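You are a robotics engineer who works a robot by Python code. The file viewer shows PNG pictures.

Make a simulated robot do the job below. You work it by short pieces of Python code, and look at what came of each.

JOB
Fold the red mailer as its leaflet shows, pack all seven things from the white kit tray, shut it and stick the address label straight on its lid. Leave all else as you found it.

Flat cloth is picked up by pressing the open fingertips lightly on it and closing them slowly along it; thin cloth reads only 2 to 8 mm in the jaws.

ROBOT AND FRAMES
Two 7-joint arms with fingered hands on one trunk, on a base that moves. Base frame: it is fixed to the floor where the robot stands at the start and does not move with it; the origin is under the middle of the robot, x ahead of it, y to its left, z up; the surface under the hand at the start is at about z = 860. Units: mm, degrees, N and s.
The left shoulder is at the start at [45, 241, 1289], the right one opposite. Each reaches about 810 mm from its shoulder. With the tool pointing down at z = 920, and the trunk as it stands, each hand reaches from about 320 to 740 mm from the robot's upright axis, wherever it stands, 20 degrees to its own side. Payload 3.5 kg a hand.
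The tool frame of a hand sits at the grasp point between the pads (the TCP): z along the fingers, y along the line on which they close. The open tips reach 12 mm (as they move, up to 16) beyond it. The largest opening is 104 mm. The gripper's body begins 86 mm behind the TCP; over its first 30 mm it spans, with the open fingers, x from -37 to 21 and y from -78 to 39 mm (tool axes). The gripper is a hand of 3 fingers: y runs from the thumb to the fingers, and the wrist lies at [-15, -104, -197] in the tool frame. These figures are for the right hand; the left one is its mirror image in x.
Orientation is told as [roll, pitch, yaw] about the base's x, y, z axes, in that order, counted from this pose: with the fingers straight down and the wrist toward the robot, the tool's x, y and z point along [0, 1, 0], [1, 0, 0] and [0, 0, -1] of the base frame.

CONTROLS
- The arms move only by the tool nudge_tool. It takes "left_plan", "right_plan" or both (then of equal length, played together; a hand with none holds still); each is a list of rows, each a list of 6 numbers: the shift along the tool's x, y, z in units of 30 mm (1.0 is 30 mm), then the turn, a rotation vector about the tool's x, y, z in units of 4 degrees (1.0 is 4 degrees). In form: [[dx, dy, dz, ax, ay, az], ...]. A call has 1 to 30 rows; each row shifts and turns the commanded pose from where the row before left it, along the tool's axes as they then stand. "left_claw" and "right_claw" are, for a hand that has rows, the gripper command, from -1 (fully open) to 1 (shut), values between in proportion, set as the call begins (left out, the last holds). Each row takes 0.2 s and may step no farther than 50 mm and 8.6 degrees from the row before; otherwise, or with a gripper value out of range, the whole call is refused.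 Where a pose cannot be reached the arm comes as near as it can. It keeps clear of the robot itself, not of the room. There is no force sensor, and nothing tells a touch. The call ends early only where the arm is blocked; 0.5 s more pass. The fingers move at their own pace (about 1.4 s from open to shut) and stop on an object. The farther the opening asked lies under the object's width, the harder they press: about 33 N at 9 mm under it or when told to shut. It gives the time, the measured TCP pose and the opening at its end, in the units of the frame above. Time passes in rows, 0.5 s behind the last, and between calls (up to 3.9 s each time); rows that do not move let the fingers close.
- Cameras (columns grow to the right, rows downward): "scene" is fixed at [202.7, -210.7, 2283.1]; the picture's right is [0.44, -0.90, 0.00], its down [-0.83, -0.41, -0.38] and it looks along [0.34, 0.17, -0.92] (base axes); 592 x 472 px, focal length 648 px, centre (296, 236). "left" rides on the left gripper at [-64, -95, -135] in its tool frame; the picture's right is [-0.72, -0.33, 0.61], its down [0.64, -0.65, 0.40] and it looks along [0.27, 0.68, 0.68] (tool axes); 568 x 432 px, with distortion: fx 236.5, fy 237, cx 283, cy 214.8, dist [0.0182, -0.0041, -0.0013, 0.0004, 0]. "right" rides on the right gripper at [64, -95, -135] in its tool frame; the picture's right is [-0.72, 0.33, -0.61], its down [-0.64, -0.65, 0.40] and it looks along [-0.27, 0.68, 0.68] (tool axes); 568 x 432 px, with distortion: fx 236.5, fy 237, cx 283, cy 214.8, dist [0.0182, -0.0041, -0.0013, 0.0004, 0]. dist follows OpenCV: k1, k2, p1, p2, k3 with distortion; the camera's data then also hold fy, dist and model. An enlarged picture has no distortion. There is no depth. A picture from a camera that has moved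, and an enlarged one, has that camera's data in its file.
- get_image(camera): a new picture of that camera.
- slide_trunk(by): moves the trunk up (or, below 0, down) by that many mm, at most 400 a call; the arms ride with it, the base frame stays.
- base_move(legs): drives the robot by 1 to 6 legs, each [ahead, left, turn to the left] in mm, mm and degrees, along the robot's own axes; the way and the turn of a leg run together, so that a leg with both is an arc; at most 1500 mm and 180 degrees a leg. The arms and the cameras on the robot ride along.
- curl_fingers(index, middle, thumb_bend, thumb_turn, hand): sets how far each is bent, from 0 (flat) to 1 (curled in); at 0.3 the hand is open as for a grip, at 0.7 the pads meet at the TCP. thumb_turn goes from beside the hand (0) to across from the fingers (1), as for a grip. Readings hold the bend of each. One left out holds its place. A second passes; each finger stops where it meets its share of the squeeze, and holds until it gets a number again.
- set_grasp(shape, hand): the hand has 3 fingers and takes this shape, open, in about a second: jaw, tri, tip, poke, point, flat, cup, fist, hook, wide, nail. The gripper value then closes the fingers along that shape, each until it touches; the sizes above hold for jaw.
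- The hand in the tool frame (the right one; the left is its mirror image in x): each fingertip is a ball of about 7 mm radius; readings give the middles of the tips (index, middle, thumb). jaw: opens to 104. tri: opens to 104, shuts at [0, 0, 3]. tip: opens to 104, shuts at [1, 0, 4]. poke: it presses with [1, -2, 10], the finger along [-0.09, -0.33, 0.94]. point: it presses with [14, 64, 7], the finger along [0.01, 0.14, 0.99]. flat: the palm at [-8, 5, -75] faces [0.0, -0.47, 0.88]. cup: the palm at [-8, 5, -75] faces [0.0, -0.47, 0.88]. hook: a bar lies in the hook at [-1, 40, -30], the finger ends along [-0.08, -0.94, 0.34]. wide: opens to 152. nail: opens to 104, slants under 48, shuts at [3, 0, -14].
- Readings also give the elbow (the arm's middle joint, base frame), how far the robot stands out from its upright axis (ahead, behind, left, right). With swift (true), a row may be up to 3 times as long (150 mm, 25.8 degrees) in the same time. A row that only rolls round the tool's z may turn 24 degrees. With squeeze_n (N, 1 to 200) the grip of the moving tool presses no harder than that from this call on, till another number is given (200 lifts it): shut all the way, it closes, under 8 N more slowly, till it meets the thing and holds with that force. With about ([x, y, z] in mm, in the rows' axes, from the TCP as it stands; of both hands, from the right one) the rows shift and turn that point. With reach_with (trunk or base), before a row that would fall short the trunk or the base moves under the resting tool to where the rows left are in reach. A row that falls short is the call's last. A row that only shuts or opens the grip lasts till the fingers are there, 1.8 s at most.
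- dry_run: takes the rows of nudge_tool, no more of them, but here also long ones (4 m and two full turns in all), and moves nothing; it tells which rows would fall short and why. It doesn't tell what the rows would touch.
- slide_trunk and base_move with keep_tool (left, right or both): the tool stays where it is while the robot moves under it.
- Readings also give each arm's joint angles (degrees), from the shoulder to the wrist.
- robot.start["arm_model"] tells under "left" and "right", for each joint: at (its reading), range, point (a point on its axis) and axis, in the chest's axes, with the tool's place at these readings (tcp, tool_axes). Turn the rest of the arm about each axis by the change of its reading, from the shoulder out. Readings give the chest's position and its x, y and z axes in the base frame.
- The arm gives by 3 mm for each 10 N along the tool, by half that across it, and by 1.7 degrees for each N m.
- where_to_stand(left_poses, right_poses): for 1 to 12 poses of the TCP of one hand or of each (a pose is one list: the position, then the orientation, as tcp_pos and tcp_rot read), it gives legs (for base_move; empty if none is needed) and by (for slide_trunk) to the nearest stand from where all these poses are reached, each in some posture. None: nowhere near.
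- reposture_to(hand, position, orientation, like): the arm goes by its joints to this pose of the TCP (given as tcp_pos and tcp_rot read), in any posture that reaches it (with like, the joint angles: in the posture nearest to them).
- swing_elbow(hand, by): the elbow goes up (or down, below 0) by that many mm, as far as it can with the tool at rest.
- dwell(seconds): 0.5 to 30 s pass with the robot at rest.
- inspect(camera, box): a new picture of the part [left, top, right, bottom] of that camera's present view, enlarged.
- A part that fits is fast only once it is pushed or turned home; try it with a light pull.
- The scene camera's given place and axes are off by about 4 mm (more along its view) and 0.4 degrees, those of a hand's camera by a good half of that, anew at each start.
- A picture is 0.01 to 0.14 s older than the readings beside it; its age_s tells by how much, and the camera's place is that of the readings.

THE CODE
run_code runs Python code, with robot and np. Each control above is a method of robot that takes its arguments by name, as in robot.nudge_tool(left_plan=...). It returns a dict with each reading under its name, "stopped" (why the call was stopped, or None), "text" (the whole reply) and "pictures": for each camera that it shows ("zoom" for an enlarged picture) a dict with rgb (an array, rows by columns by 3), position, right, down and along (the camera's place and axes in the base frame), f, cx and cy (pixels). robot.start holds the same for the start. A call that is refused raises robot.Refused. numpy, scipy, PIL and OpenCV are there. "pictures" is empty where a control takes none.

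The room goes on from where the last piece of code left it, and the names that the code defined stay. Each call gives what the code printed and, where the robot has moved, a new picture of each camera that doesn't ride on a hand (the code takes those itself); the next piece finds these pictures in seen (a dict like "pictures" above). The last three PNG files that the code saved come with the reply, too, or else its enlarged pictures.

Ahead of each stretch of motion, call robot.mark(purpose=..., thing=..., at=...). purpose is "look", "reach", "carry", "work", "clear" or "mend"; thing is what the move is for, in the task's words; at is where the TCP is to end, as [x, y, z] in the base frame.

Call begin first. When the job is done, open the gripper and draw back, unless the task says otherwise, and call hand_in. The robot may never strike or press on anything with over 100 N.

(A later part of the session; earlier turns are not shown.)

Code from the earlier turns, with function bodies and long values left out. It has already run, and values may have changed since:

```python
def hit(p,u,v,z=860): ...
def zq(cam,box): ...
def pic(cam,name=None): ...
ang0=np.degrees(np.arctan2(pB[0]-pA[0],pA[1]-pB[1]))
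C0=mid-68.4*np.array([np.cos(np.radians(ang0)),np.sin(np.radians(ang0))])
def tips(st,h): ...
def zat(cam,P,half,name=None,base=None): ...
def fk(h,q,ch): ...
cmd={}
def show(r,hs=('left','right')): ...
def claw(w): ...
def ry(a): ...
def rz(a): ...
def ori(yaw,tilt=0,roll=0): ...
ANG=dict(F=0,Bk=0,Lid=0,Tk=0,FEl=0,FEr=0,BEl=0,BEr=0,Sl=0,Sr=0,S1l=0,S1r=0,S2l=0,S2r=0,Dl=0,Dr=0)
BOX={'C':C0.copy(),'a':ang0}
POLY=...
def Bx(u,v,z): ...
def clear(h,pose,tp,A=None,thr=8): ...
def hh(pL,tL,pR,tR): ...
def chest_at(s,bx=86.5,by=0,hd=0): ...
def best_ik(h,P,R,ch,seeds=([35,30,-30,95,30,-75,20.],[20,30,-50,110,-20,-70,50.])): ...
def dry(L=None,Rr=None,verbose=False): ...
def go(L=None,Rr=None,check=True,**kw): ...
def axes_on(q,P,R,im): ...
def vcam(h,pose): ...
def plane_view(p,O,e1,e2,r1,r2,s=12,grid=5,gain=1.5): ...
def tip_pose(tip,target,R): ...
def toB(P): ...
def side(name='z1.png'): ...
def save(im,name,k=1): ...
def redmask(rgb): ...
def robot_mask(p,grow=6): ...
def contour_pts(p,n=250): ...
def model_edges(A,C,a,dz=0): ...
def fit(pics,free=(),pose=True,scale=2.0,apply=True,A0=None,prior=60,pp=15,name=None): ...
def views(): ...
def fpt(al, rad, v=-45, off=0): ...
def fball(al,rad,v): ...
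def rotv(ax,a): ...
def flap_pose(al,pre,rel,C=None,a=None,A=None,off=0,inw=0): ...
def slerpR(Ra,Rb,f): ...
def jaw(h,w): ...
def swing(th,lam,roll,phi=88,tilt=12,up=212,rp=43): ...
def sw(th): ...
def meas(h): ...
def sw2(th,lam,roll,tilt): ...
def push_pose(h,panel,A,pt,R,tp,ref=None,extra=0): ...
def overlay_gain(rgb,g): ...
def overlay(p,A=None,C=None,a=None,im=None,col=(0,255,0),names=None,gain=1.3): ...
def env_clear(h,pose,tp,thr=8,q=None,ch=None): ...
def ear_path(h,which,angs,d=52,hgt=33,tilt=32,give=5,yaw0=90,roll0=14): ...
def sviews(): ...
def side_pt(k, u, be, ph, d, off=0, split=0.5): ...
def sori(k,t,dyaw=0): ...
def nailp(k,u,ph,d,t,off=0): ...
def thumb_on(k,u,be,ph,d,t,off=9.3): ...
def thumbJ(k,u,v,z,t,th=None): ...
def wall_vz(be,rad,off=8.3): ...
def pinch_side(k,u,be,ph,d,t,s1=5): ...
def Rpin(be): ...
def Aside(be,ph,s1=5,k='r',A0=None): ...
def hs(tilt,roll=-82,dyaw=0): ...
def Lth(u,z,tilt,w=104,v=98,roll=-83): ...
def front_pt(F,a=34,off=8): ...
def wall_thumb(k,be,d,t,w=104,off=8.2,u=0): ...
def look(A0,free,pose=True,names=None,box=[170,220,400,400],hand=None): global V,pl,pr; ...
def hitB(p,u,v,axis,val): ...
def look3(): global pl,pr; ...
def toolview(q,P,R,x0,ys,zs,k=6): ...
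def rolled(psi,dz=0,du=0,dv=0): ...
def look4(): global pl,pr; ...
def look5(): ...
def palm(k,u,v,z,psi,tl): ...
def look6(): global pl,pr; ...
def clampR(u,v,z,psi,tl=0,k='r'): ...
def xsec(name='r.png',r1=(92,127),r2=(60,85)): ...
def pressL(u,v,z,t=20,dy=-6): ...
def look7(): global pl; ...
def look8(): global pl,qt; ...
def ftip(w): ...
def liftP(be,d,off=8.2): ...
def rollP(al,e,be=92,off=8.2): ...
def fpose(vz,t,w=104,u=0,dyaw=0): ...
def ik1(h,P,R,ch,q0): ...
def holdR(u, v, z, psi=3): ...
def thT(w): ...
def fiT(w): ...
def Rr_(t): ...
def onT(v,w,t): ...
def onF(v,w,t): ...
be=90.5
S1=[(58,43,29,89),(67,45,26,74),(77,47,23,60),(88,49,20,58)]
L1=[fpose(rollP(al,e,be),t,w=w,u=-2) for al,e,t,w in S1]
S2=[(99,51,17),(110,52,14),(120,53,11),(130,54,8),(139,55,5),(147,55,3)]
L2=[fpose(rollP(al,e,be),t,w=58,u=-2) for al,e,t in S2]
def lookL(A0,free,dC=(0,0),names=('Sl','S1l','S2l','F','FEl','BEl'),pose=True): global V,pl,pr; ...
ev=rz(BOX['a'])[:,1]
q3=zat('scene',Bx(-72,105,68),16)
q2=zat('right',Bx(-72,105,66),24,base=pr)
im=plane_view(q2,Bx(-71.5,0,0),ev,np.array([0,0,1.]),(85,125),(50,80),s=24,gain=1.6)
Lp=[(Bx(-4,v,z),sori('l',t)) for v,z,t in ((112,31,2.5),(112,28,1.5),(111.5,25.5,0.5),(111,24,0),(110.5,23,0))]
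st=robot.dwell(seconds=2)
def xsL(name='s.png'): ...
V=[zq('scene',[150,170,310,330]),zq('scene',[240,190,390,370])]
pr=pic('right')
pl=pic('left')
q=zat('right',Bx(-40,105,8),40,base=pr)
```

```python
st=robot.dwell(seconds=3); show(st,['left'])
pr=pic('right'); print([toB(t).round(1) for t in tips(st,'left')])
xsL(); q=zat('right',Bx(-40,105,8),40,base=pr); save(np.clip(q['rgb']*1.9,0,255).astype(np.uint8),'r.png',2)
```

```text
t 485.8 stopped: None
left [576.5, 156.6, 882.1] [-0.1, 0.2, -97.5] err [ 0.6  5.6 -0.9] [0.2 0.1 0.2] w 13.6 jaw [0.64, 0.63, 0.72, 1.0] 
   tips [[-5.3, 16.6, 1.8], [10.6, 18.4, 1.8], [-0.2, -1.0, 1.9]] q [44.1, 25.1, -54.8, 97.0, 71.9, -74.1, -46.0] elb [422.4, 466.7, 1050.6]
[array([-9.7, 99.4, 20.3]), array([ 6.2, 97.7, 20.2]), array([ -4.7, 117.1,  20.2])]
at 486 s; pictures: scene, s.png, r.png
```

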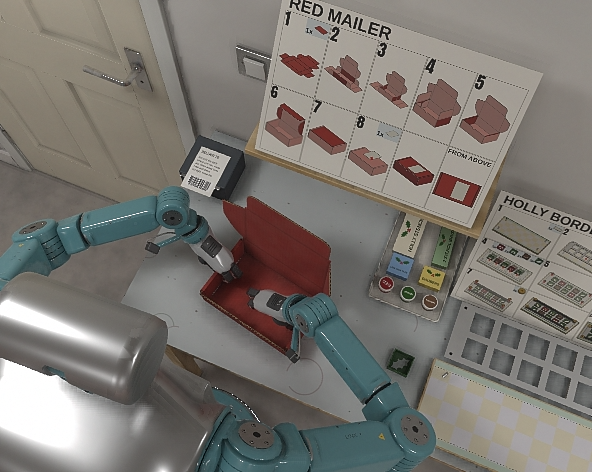

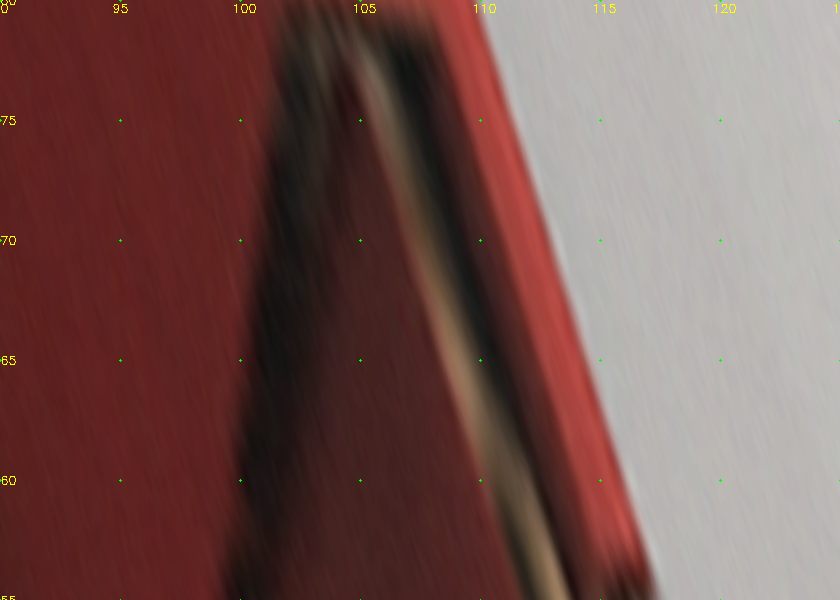

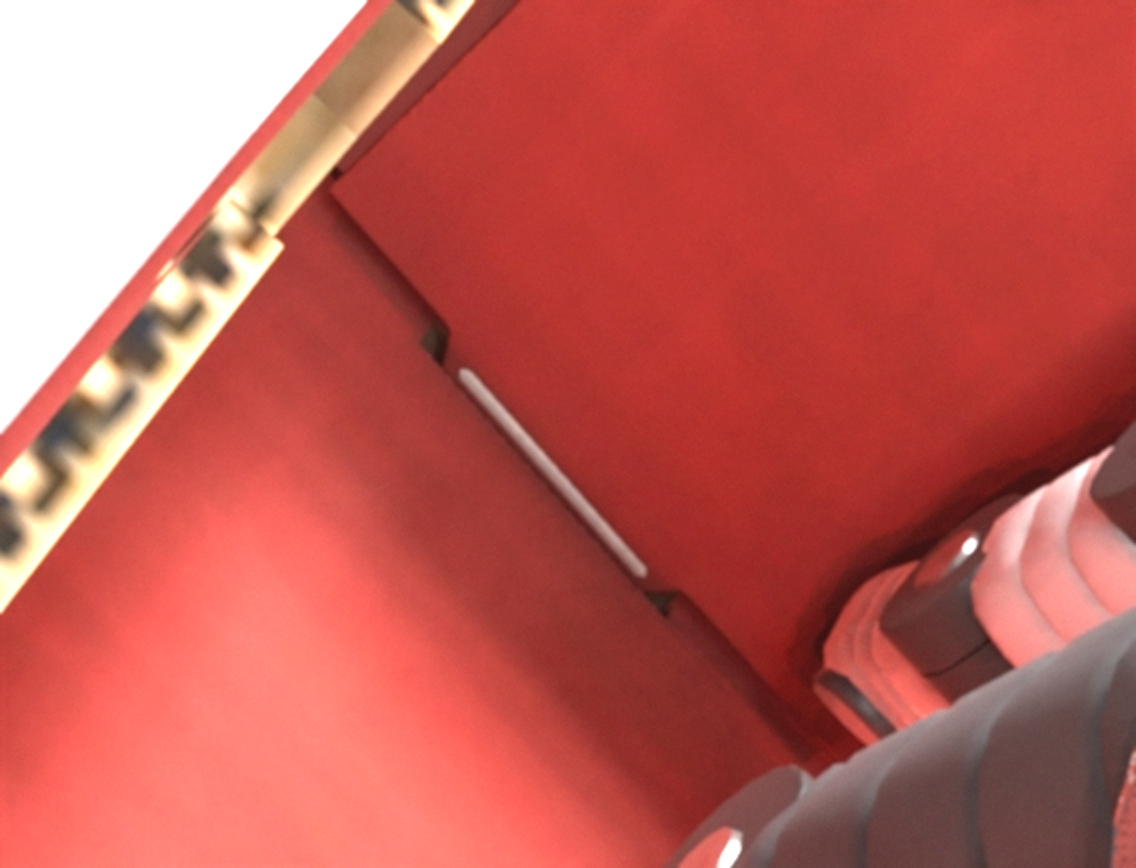

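```python
V=[zq('scene',[150,170,310,330]),zq('scene',[240,190,390,370])]; pr=pic('right'); pl=pic('left')
fit(V,['F','Bk'],A0=dict(ANG,Sl=90,S1l=88,S2l=92))
print(st['chest position'],st['right_tcp_pos'],st['left_grip_width'])
for h in ('left','right'): print(h,[toB(t).round(1) for t in tips(st,h)])
xsL(); q=zat('right',Bx(-48,107,3),16,base=pr); save(np.clip(q['rgb']*1.9,0,255).astype(np.uint8),'r.png',2)
q=zat('left',Bx(-40,-107,3),16,base=pl); save(np.clip(q['rgb']*1.9,0,255).astype(np.uint8),'l.png',2)
```

```text
fit C [564.9  36.7] a -8.31 {'F': np.float64(83.9), 'Bk': np.float64(84.8)} med 0.4 in 0.83
[210.8, 119.2, 1260.9] [541.1, 5.1, 874.1] 13.6
left [array([-10.9, 103.6,  20.3]), array([  5. , 102. ,  20.2]), array([ -6.1, 121.3,  20.2])]
right [array([-25.4,  11.1,  10.5]), array([-8.3, 14.1, 11.5]), array([-18.1, -84.8,  10. ])]
at 486 s; pictures: s.png, r.png, l.png
```

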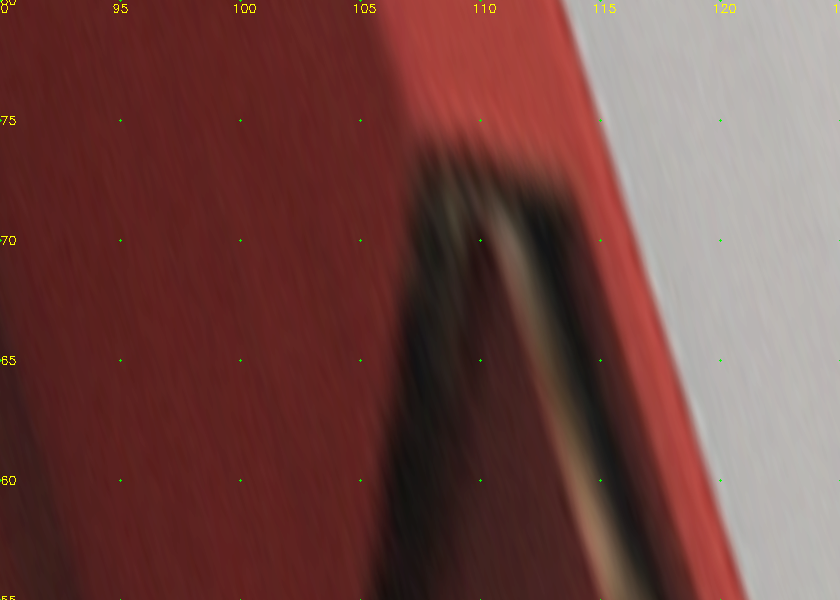

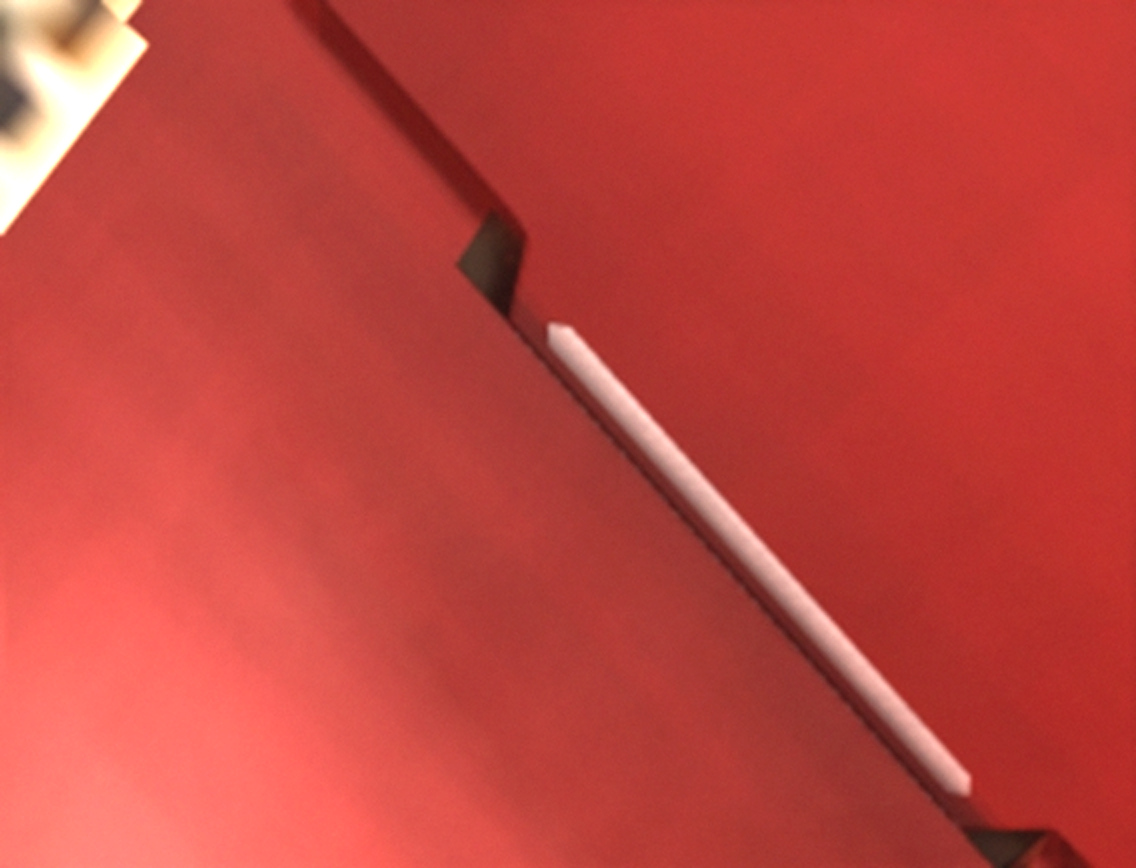

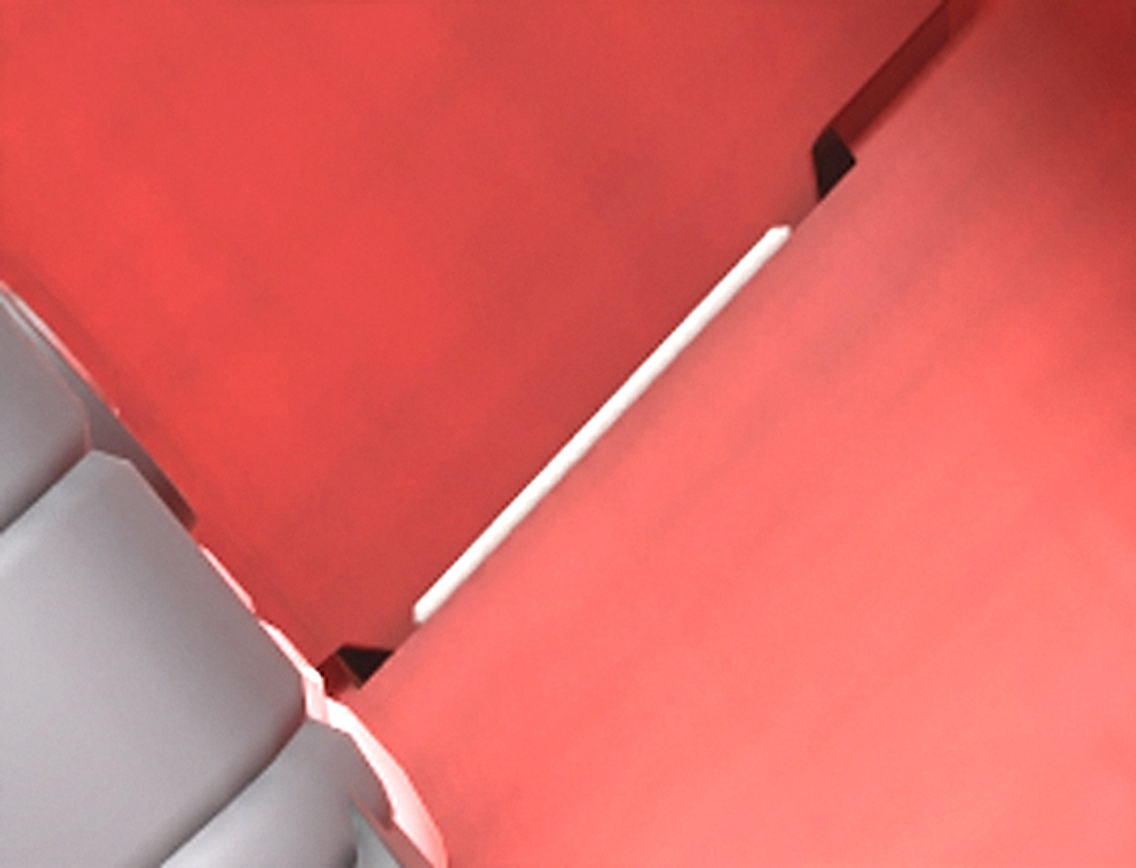

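```python
P0,R0l=cmd['left']; ev=rz(BOX['a'])[:,1]
Lp=[(P0+ev*dv+[0,0,dz],R0l) for dv,dz in ((2,-2),(3.5,-4.5),(4,-7))]
robot.mark(purpose='work',thing='red mailer, press the left tabs home',at=[float(x) for x in Lp[-1][0].round()])
go(Lp,None)
V=[zq('scene',[150,170,310,330]),zq('scene',[240,190,390,370])]; pr=pic('right'); pl=pic('left')
fit(V,['F','Bk'],A0=dict(ANG,Sl=90,S1l=82,S2l=98))
for h in ('left','right'): print(h,[toB(t).round(1) for t in tips(st,h)])
xsL(); q=zat('right',Bx(-44,107,3),16,base=pr); save(np.clip(q['rgb']*1.9,0,255).astype(np.uint8),'r.png',2)
```

```text
t 486.7 stopped: None
left [576.3, 156.7, 881.5] [0.0, -0.3, -97.8] err [-0.1  1.7  5.5] [-0.3  0.  -0.1] w 14.1 jaw [0.64, 0.63, 0.72, 1.0] 
   tips [[-4.7, 17.4, 3.1], [10.6, 18.4, 1.8], [-0.2, -1.0, 1.9]] q [43.8, 25.3, -54.6, 96.7, 72.3, -73.6, -47.0] elb [419.1, 466.8, 1049.5]
fit C [565.   36.8] a -8.32 {'F': np.float64(83.9), 'Bk': np.float64(84.8)} med 0.38 in 0.83
left [array([-10.7, 102.8,  18.5]), array([  4.6, 101.9,  19.8]), array([ -6.3, 121.2,  19.6])]
right [array([-24.1,  12.5,  10.5]), array([-8.5, 13.9, 11.5]), array([-17.5, -84.4,  10.7])]
at 487 s; pictures: scene, s.png, r.png
```

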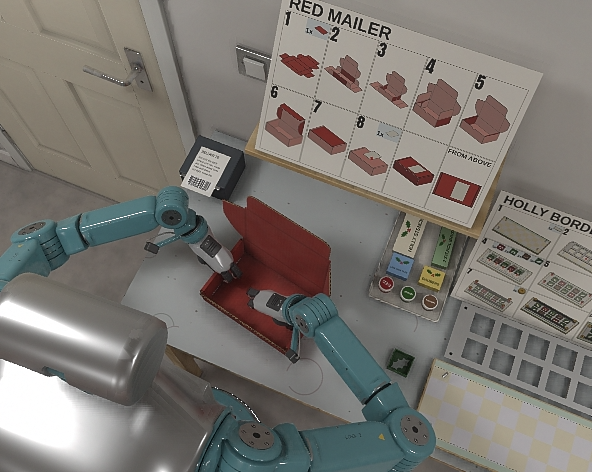

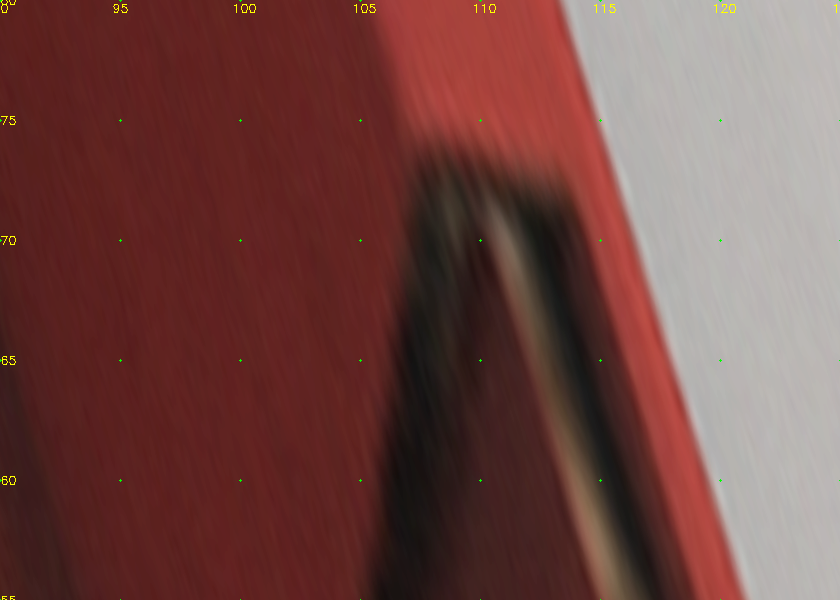

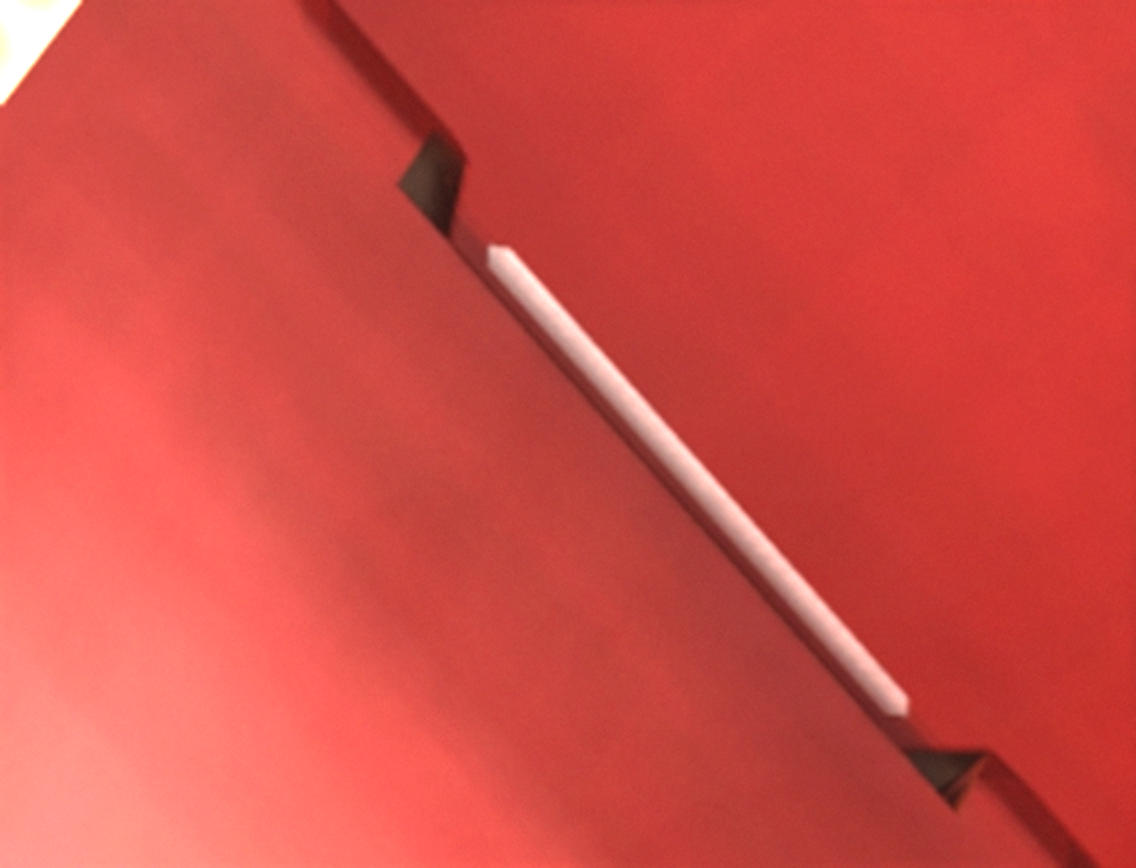

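```python
st=robot.dwell(seconds=10)
P0,R0l=cmd['left']
robot.mark(purpose='clear',thing='red mailer, left wall',at=[float(x) for x in (P0+[0,0,5]).round()])
go([(P0+[0,0,2],R0l),(P0+[0,0,4],R0l),(P0+[0,0,5],R0l)],None,lc=claw(40))
V=[zq('scene',[150,170,310,330]),zq('scene',[240,190,390,370])]; pr=pic('right'); pl=pic('left')
fit(V,['F','Bk'],A0=dict(ANG,Sl=90,S1l=79,S2l=100))
for h in ('left','right'): print(h,[toB(t).round(1) for t in tips(st,h)])
xsL(); q=zat('right',Bx(-44,107,3),16,base=pr); save(np.clip(q['rgb']*1.9,0,255).astype(np.uint8),'r.png',2); save(V[0]['rgb'],'l.png',2)
```

```text
t 497.8 stopped: None
left [574.6, 154.5, 881.2] [-0.2, 0.0, -97.7] err [-1.8 -0.5  0.2] [0.  0.2 0. ] w 43.4 jaw [0.52, 0.52, 0.55, 1.0] 
   tips [[-5.8, 31.2, 4.0], [12.3, 31.0, 2.7], [1.1, -26.6, 2.5]] q [44.0, 25.0, -54.9, 96.7, 72.0, -73.9, -46.3] elb [419.1, 465.9, 1047.7]
fit C [565.   37.1] a -8.33 {'F': np.float64(83.9), 'Bk': np.float64(84.8)} med 0.44 in 0.83
left [array([-13. ,  86.3,  17.2]), array([ 5.1, 86.7, 18.5]), array([ -6.7, 144.2,  18.7])]
right [array([-24.1,  12.1,  10.5]), array([-8.5, 13.4, 11.4]), array([-17.5, -84.9,  10.7])]
at 498 s; pictures: scene, s.png, r.png, l.png
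```

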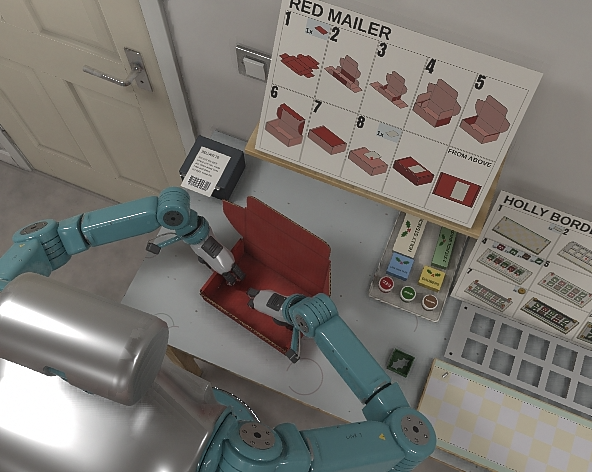

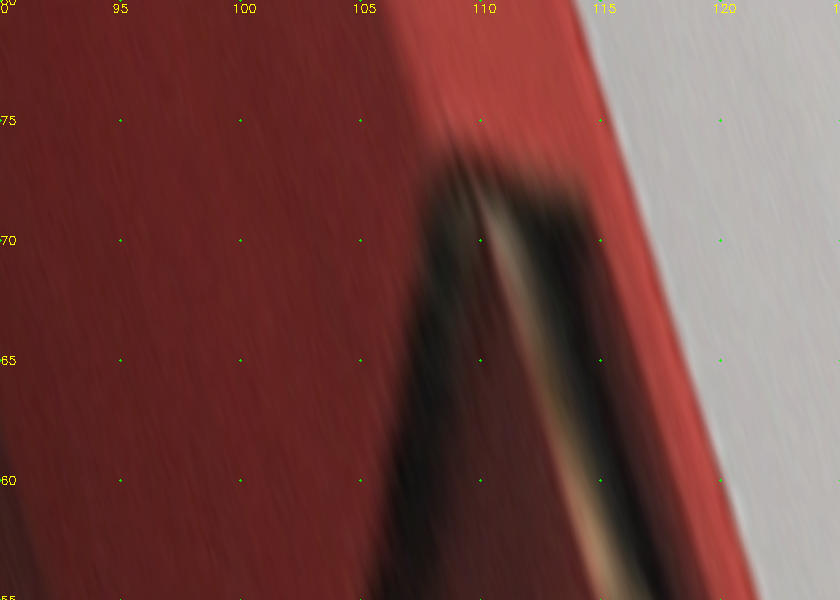

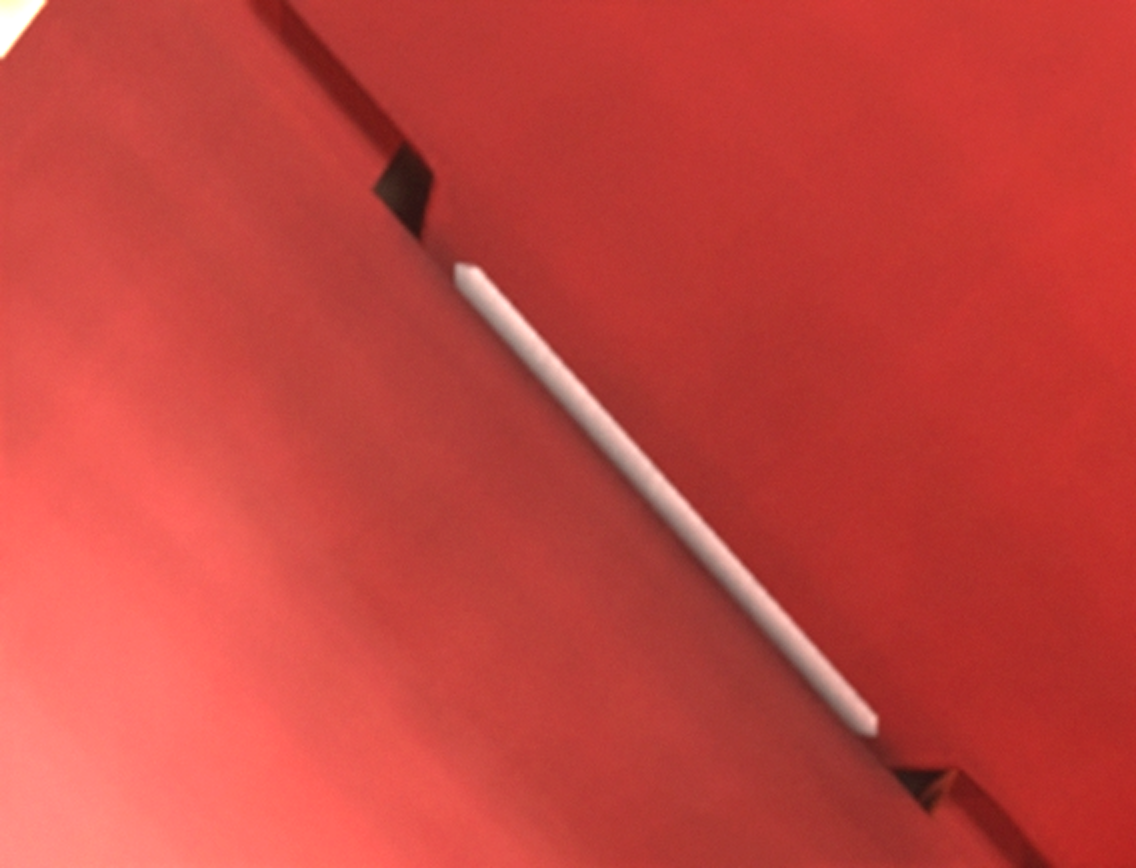

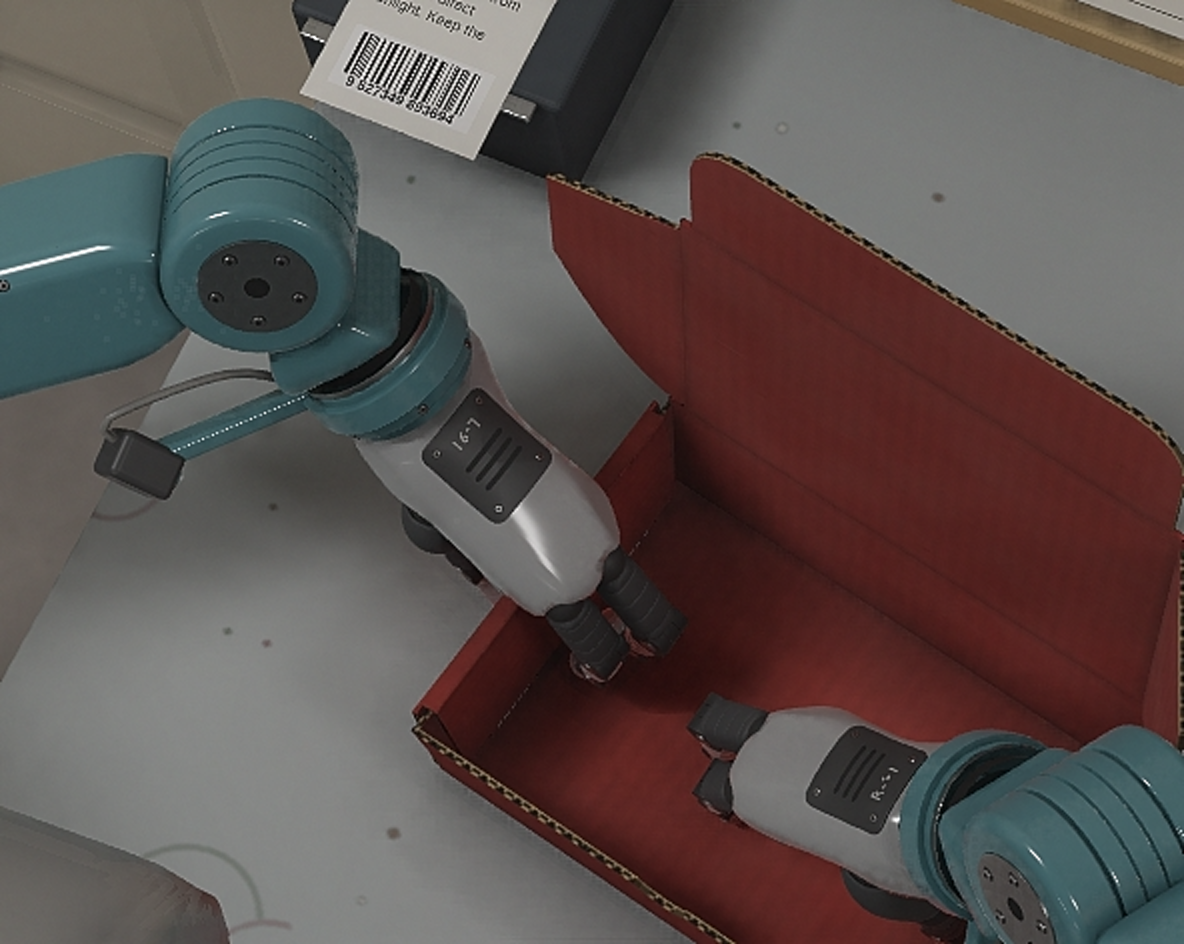

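```python
ANG.update(Sl=90,S1l=79,S2l=100.5,FEl=90,BEl=90)
T1=zq('scene',[362,205,472,293]); T2=zq('scene',[362,250,462,330])
save(T1['rgb'],'t1.png',2); save(T2['rgb'],'t2.png',2)
```

```text
at 498 s; pictures: t1.png, t2.png
```

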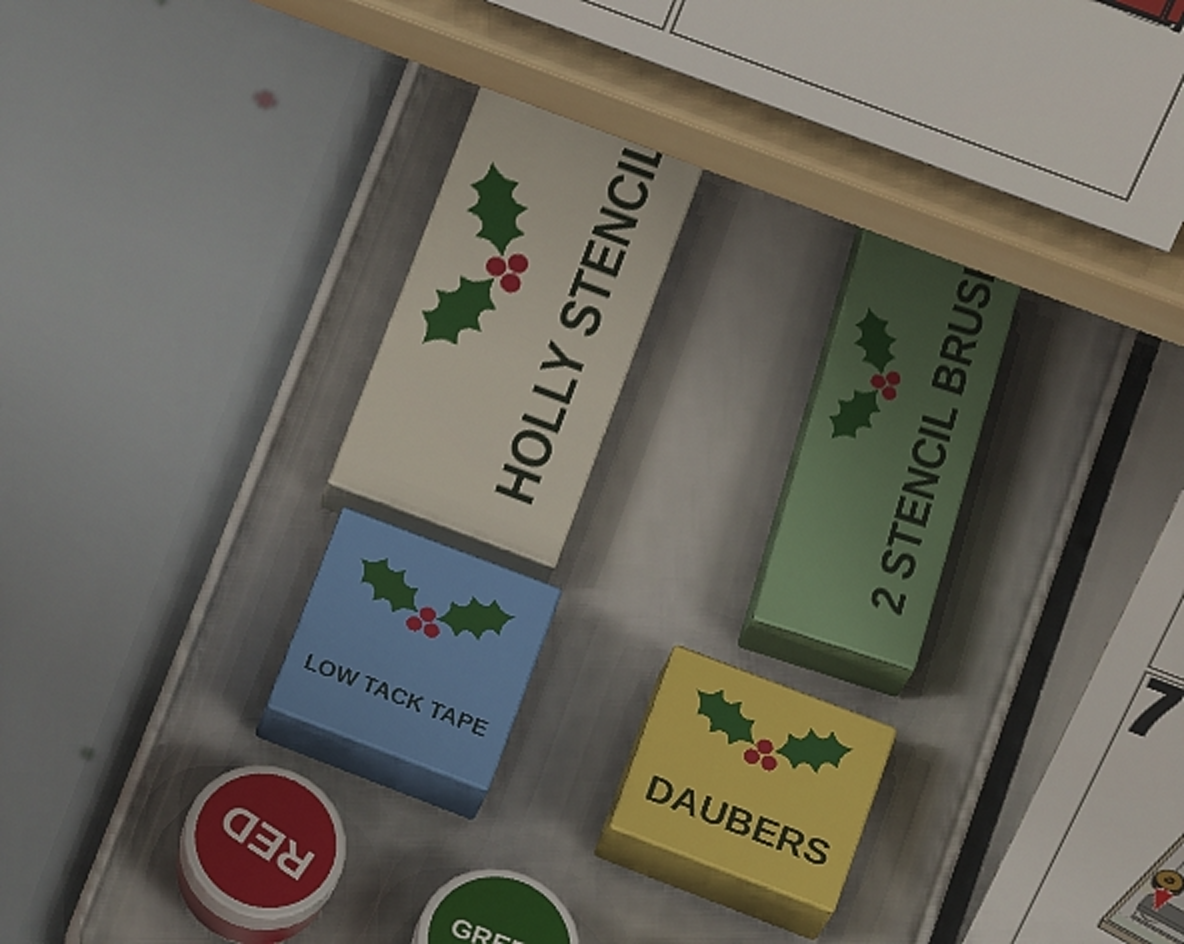

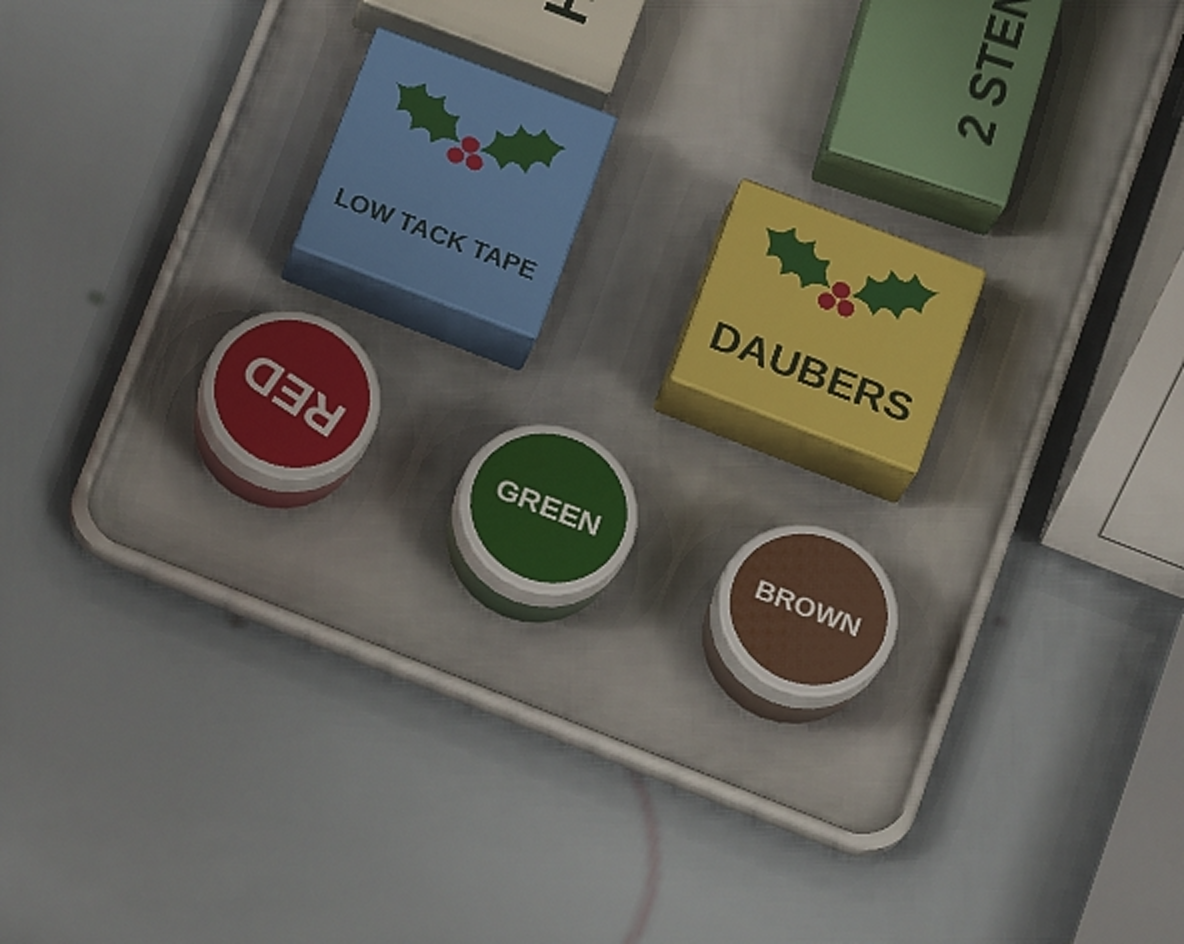

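```python
ZF=862.5
def H(p,uv,z): return hit(p,uv[0]/2-0.25,uv[1]/2-0.25,z)
def height(p,top,bot):
    B_=H(p,bot,ZF); zs=np.linspace(865,900,351); d=[np.linalg.norm(H(p,top,z)[:2]-B_[:2]) for z in zs]; i=int(np.argmin(d)); return round(zs[i],1),round(d[i],1)
print('tape',height(T1,(268,709),(257,736)),height(T1,(484,790),(472,819)))
print('daub',height(T1,(611,829),(597,855)),height(T1,(832,911),(818,937)))
print('brush',height(T1,(753,617),(738,644)),height(T1,(917,667),(901,694)))
print('sten',height(T1,(329,484),(323,501)))
print('pots',height(T2,(262,470),(250,503)), height(T2,(770,686),(755,716)))
for n,z,pts in (('tape',882,[(343,509),(560,590),(484,790),(268,709)]),('daub',882,[(675,646),(896,728),(832,911),(611,829)]),('brush',883,[(864,230),(1021,289),(917,667),(753,617)]),('sten',876,[(481,87),(702,171),(555,567),(329,484)])):
    P=np.array([H(T1,q,z) for q in pts]); print(n,P[:,:2].round(1).tolist(),[round(np.linalg.norm(P[i]-P[(i+1)%4]),1) for i in range(4)],'ang',np.degrees(np.arctan2(*(P[0]-P[3]+P[1]-P[2])[1::-1])).round(1),'c',P.mean(0).round(1))
for n,c,e in (('red',(290,393),(380,398)),('green',(547,507),(637,512)),('brown',(808,607),(898,615))):
    print(n,H(T2,c,885).round(1),2*np.linalg.norm(H(T2,c,885)-H(T2,e,885)).round(1))
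for z in (878,885):
    print('rim',z,[H(T1,q,z)[:2].round(1).tolist() for q in ((412,65),(245,495),(76,925),(1136,335),(945,880))],[H(T2,q,z)[:2].round(1).tolist() for q in ((130,565),(500,700),(830,830),(930,760))])
```

```text
tape (np.float64(880.0), np.float64(0.1)) (np.float64(881.1), np.float64(0.5))
daub (np.float64(879.8), np.float64(0.1)) (np.float64(879.4), np.float64(0.6))
brush (np.float64(879.3), np.float64(0.1)) (np.float64(879.3), np.float64(0.2))
sten (np.float64(872.6), np.float64(0.1))
pots (np.float64(882.8), np.float64(0.3)) (np.float64(881.2), np.float64(0.8))
tape [[797.7, -181.8], [801.0, -231.0], [751.7, -233.6], [748.2, -185.2]] [np.float64(49.3), np.float64(49.4), np.float64(48.5), np.float64(49.6)] ang 3.5 c [ 774.7 -207.9  882. ]
daub [[800.0, -258.0], [803.5, -307.3], [759.1, -309.9], [755.5, -261.2]] [np.float64(49.4), np.float64(44.4), np.float64(48.9), np.float64(44.6)] ang 3.7 c [ 779.5 -284.1  882. ]
brush [[908.7, -259.2], [910.7, -295.2], [818.0, -306.3], [813.2, -270.6]] [np.float64(36.1), np.float64(93.3), np.float64(36.1), np.float64(96.2)] ang 6.8 c [ 862.6 -282.8  883. ]
sten [[907.0, -170.2], [909.7, -222.0], [808.1, -228.1], [804.3, -176.7]] [np.float64(51.9), np.float64(101.8), np.float64(51.6), np.float64(102.9)] ang 3.5 c [ 857.2 -199.3  876. ]
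red [ 719.6 -196.   885. ] 34.6
green [ 720.1 -249.1  885. ] 34.4
brown [ 723.6 -301.3  885. ] 34.2
rim 878 [[904.2, -154.4], [793.0, -161.3], [687.2, -167.6], [914.0, -322.0], [777.8, -329.3]] [[676.6, -181.9], [683.1, -255.8], [687.1, -321.6], [708.2, -333.6]]
rim 885 [[900.7, -154.7], [790.1, -161.6], [684.8, -167.8], [910.5, -321.5], [774.9, -328.7]] [[674.3, -182.1], [680.7, -255.6], [684.7, -321.1], [705.7, -333.0]]
at 498 s; pictures: none, as the robot has not moved
```

```python
def lean(yaw,psi,tl=0):   # pinch along 'yaw', hand leaned back along the long side
    return rz(yaw-90)@ry(-psi)@ori(90,tl)
cands={'sten':(np.array([838,-200.5,873.]),lean(93.5,7)),'stenC':(np.array([862,-199,873.]),lean(93.5,7)),'brush':(np.array([848,-284.5,877.]),lean(97,18)),
 'pot':(np.array([723,-301,880.]),ori(5,5)),
 'placeS':(Bx(-22,46,15),lean(BOX['a']+90,7)),'placeB':(Bx(-22,46,30),lean(BOX['a']+90,18)),'placeT':(Bx(40,-30,20),lean(BOX['a']+90,20)),'placeP':(Bx(-30,-78,20),ori(BOX['a'],5)),'placeP2':(Bx(-30,-4,20),ori(BOX['a'],5))}
for s,bx,by in ((-30,178,118),(-30,228,118),(-30,228,40),(-30,258,40),(-90,218,60),(-90,178,40)):
    chh=chest_at(s,bx,by); print('s',s,'base',bx,by,chh[0].round())
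    for n,(P,R) in cands.items():
        q,e=best_ik('right',P,R,chh,seeds=([47,45,-70,100,65,-50,-25.],[60,30,-60,50,60,-70,-25.],[30,25,-30,100,20,-70,20.])); print('  ',n,q.round(),round(e,1),fk('right',q,chh)[2][3].round(),env_clear('right',(P,R),jaw('right',60),q=q,ch=chh,thr=20).replace('tray','T')[:70])
```

```text
s -30 base 178 118 [ 213.  118. 1259.]
   sten [  74.   20.  -56.   11.   98.  -73. -116.] 53.4 [ 511. -205. 1168.] T-finger:-0.8 T-tipI:-7.0 T-tipM:-7.0 T-thumb:-8.5 T-tipT:-7.0 holly-w
   stenC [  75.   20.  -57.   11.   98.  -70. -116.] 69.3 [ 512. -201. 1170.] T-finger:-0.8 T-tipI:-7.0 T-tipM:-7.0 T-thumb:-8.5 T-tipT:-7.0 holly-w
   brush [  73.   28.  -57.   11.  105.  -71. -132.] 62.6 [ 496. -242. 1168.] T-finger:-8.5 T-tipI:-7.0 T-tipM:-7.0 T-thumb:1.0 T-tipT:-4.8 holly-wr
   pot [ 22.  45. -11.  86.  46. -54.   0.] 0.0 [ 324. -331. 1057.] T-finger:-0.3 T-tipI:-7.0 T-tipM:-7.0 T-thumb:0.7 T-tipT:-6.0 holly-pa
   placeS [ 47.  35. -71. 115.  51. -57. -13.] 0.0 [ 415. -273. 1068.] 
   placeB [ 43.  35. -70. 123.  35. -61. -10.] 0.0 [ 400. -275. 1056.] 
   placeT [ 45.  48. -68. 117.  49. -47. -24.] 0.0 [ 384. -330. 1096.] 
   placeP [ -2.  23. -38. 136. -19. -89.  49.] 0.0 [ 222. -225.  973.] 
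   placeP2 [  4.  10. -46. 128. -28. -93.  48.] 0.0 [ 244. -154.  956.] 
s -30 base 228 118 [ 263.  118. 1259.]
   sten [  73.   22.  -58.   11.  100.  -79. -117.] 20.3 [ 557. -213. 1164.] T-finger:-0.8 T-tipI:-7.0 T-tipM:-7.0 T-thumb:-8.5 T-tipT:-7.0 holly-w
   stenC [  74.   21.  -58.   11.  100.  -76. -116.] 35.8 [ 559. -208. 1166.] T-finger:-0.8 T-tipI:-7.0 T-tipM:-7.0 T-thumb:-8.5 T-tipT:-7.0 holly-w
   brush [  72.   30.  -60.   11.  109.  -76. -134.] 31.1 [ 540. -253. 1164.] T-finger:-8.5 T-tipI:-7.0 T-tipM:-7.0 T-thumb:1.0 T-tipT:-4.8 holly-wr
   pot [  9.  48.  -4.  98.  46. -54.   4.] 0.0 [ 325. -346. 1057.] T-finger:-0.3 T-tipI:-7.0 T-tipM:-7.0 T-thumb:0.7 T-tipT:-6.0 holly-pa
   placeS [ 41.  37. -71. 124.  43. -60.  -7.] 0.0 [ 441. -282. 1054.] 
   placeB [ 36.  36. -70. 131.  27. -65.  -5.] 0.0 [ 425. -280. 1041.] 
   placeT [ 39.  52. -67. 126.  41. -49. -17.] 0.0 [ 407. -343. 1091.] 
   placeP [-11.  25. -40. 143. -27. -88.  50.] 0.0 [ 224. -231.  981.] 
   placeP2 [ -6.  10. -49. 134. -36. -92.  48.] 0.0 [ 244. -155.  959.] 
s -30 base 228 40 [ 263.   40. 1259.]
   sten [  73.   14.  -51.   12.   92.  -77. -111.] 6.9 [ 565. -254. 1161.] T-finger:-0.8 T-tipI:-7.0 T-tipM:-7.0 T-thumb:-8.5 T-tipT:-7.0 holly-w
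   stenC [  74.   14.  -54.   11.   94.  -74. -111.] 23.1 [ 567. -251. 1164.] T-finger:-0.8 T-tipI:-7.0 T-tipM:-7.0 T-thumb:-8.5 T-tipT:-7.0 holly-w
   brush [  72.   24.  -58.   12.  105.  -76. -128.] 9.6 [ 553. -299. 1161.] T-finger:-8.5 T-tipI:-7.0 T-tipM:-7.0 T-thumb:1.0 T-tipT:-4.8 holly-wr
   pot [ 12.  43. -12. 106.  33. -60.  17.] 0.0 [ 336. -403. 1039.] T-finger:-0.3 T-tipI:-7.0 T-tipM:-7.0 T-thumb:0.7 T-tipT:-6.0 holly-pa
   placeS [ 43.  22. -74. 116.  37. -66.  -2.] 0.0 [ 466. -287. 1032.] 
   placeB [ 31.  18. -67. 122.  20. -74. -10.] 0.0 [ 421. -269.  997.] 
   placeT [ 40.  36. -70. 123.  32. -59. -11.] 0.0 [ 440. -357. 1051.] 
   placeP [ -7.  10. -51. 134. -38. -92.  48.] 0.0 [ 236. -231.  960.] 
   placeP2 [  3.   1. -61. 122. -41. -98.  55.] 0.0 [ 284. -182.  955.] 
s -30 base 258 40 [ 293.   40. 1259.]
   sten [ 61.  25. -43.  40.  85. -79. -97.] 0.0 [ 559. -308. 1118.] T-finger:-0.8 T-tipI:-7.0 T-tipM:-7.0 T-thumb:-8.5 T-tipT:-7.0 holly-w
   stenC [  73.   15.  -50.   12.   91.  -78. -111.] 2.7 [ 595. -255. 1160.] T-finger:-0.8 T-tipI:-7.0 T-tipM:-7.0 T-thumb:-8.5 T-tipT:-7.0 holly-w
   brush [  60.   31.  -38.   36.   89.  -79. -116.] 0.0 [ 545. -342. 1123.] T-finger:-8.5 T-tipI:-7.0 T-tipM:-7.0 T-thumb:1.0 T-tipT:-4.8 holly-wr
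   pot [  4.  44.  -7. 113.  32. -60.  18.] 0.0 [ 337. -408. 1038.] T-finger:-0.3 T-tipI:-7.0 T-tipM:-7.0 T-thumb:0.7 T-tipT:-6.0 holly-pa
   placeS [ 28.  18. -64. 121.  30. -74.  -9.] 0.0 [ 441. -270.  992.] 
   placeB [ 28.  18. -70. 127.  16. -76.  -7.] 0.0 [ 437. -270.  990.] 
   placeT [ 36.  37. -70. 128.  27. -61.  -8.] 0.0 [ 454. -361. 1043.] 
   placeP [-13.  11. -54. 137. -44. -91.  49.] 0.0 [ 237. -236.  966.] 
   placeP2 [ -3.   1. -63. 124. -46. -98.  54.] 0.0 [ 282. -181.  957.] 
s -90 base 218 60 [ 269.   60. 1199.]
   sten [ 73.  23. -42.  31.  85. -86. -99.] 0.0 [ 558. -280. 1099.] T-finger:-0.8 T-tipI:-7.0 T-tipM:-7.0 T-thumb:-8.5 T-tipT:-7.0 holly-w
   stenC [  81.   16.  -47.   11.   87.  -83. -108.] 10.1 [ 578. -243. 1132.] T-finger:-0.8 T-tipI:-7.0 T-tipM:-7.0 T-thumb:-8.5 T-tipT:-7.0 holly-w
   brush [  76.   28.  -38.   20.   86.  -85. -121.] 0.1 [ 553. -306. 1115.] T-finger:-8.5 T-tipI:-7.0 T-tipM:-7.0 T-thumb:1.0 T-tipT:-4.8 holly-wr
   pot [ 15.  46.  -3. 113.  39. -69.  15.] 0.0 [ 344. -395.  990.] T-finger:-0.3 T-tipI:-7.0 T-tipM:-7.0 T-thumb:0.7 T-tipT:-6.0 holly-pa
   placeS [ 37.  19. -57. 126.  39. -83.  -9.] 0.0 [ 446. -254.  948.] brown-arm:19.0
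   placeB [ 38.  19. -63. 133.  27. -85.  -7.] 0.0 [ 447. -253.  949.] brown-arm:19.4
   placeT [ 48.  41. -66. 132.  40. -66.  -8.] 0.0 [ 458. -359. 1019.] 
   placeP [  -7.    2.  -48.  144.  -43. -100.   33.] 7.2 [ 233. -172.  899.] 
   placeP2 [   3.   -3.  -58.  133.  -45. -106.   41.] 0.0 [ 280. -138.  897.] 
s -90 base 178 40 [ 229.   40. 1199.]
   sten [  82.   14.  -47.   11.   87.  -80. -107.] 18.6 [ 541. -252. 1133.] T-finger:-0.8 T-tipI:-7.0 T-tipM:-7.0 T-thumb:-8.5 T-tipT:-7.0 holly-w
   stenC [  82.   13.  -50.   11.   89.  -77. -107.] 35.1 [ 542. -249. 1134.] T-finger:-0.8 T-tipI:-7.0 T-tipM:-7.0 T-thumb:-8.5 T-tipT:-7.0 holly-w
   brush [  81.   22.  -46.   11.   92.  -79. -124.] 20.3 [ 529. -296. 1132.] T-finger:-8.5 T-tipI:-7.0 T-tipM:-7.0 T-thumb:1.0 T-tipT:-4.8 holly-wr
   pot [ 25.  42. -12. 105.  37. -70.  15.] 0.0 [ 345. -399.  989.] T-finger:-0.3 T-tipI:-7.0 T-tipM:-7.0 T-thumb:0.7 T-tipT:-6.0 holly-pa
   placeS [ 55.  21. -71. 116.  47. -70.  -0.] 0.0 [ 471. -283. 1008.] 
   placeB [ 41.  15. -61. 123.  30. -82. -10.] 0.0 [ 427. -253.  957.] 
   placeT [ 53.  36. -67. 123.  43. -64. -11.] 0.0 [ 443. -355. 1023.] 
   placeP [   3.    2.  -46.  138.  -36. -103.   36.] 0.0 [ 246. -188.  894.] 
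   placeP2 [  15.   -4.  -58.  125.  -36. -109.   47.] 0.0 [ 301. -156.  902.]
at 498 s; pictures: none, as the robot has not moved
```

```python
pl=pic('left'); pr=pic('right'); ps=pic('scene')
ex=np.array([1.,0,0]); ez=np.array([0,0,1.]); ey=np.array([0,1.,0])
im=plane_view(pl,np.array([0,118.,0]),ex,ez,(100,500),(400,1200),s=1.2,grid=50,gain=1.5); save(im,'l.png')
im=plane_view(pr,np.array([0,118.,0]),ex,ez,(100,500),(400,1200),s=1.2,grid=50,gain=1.8); save(im,'r.png')
q=zq('scene',[420,170,592,330]); save(q['rgb'],'s.png',2); HQ=q
print(C0,ang0)
```

```text
[584.3   13.51] 3.440322262039207
at 498 s; pictures: l.png, r.png, s.png
```

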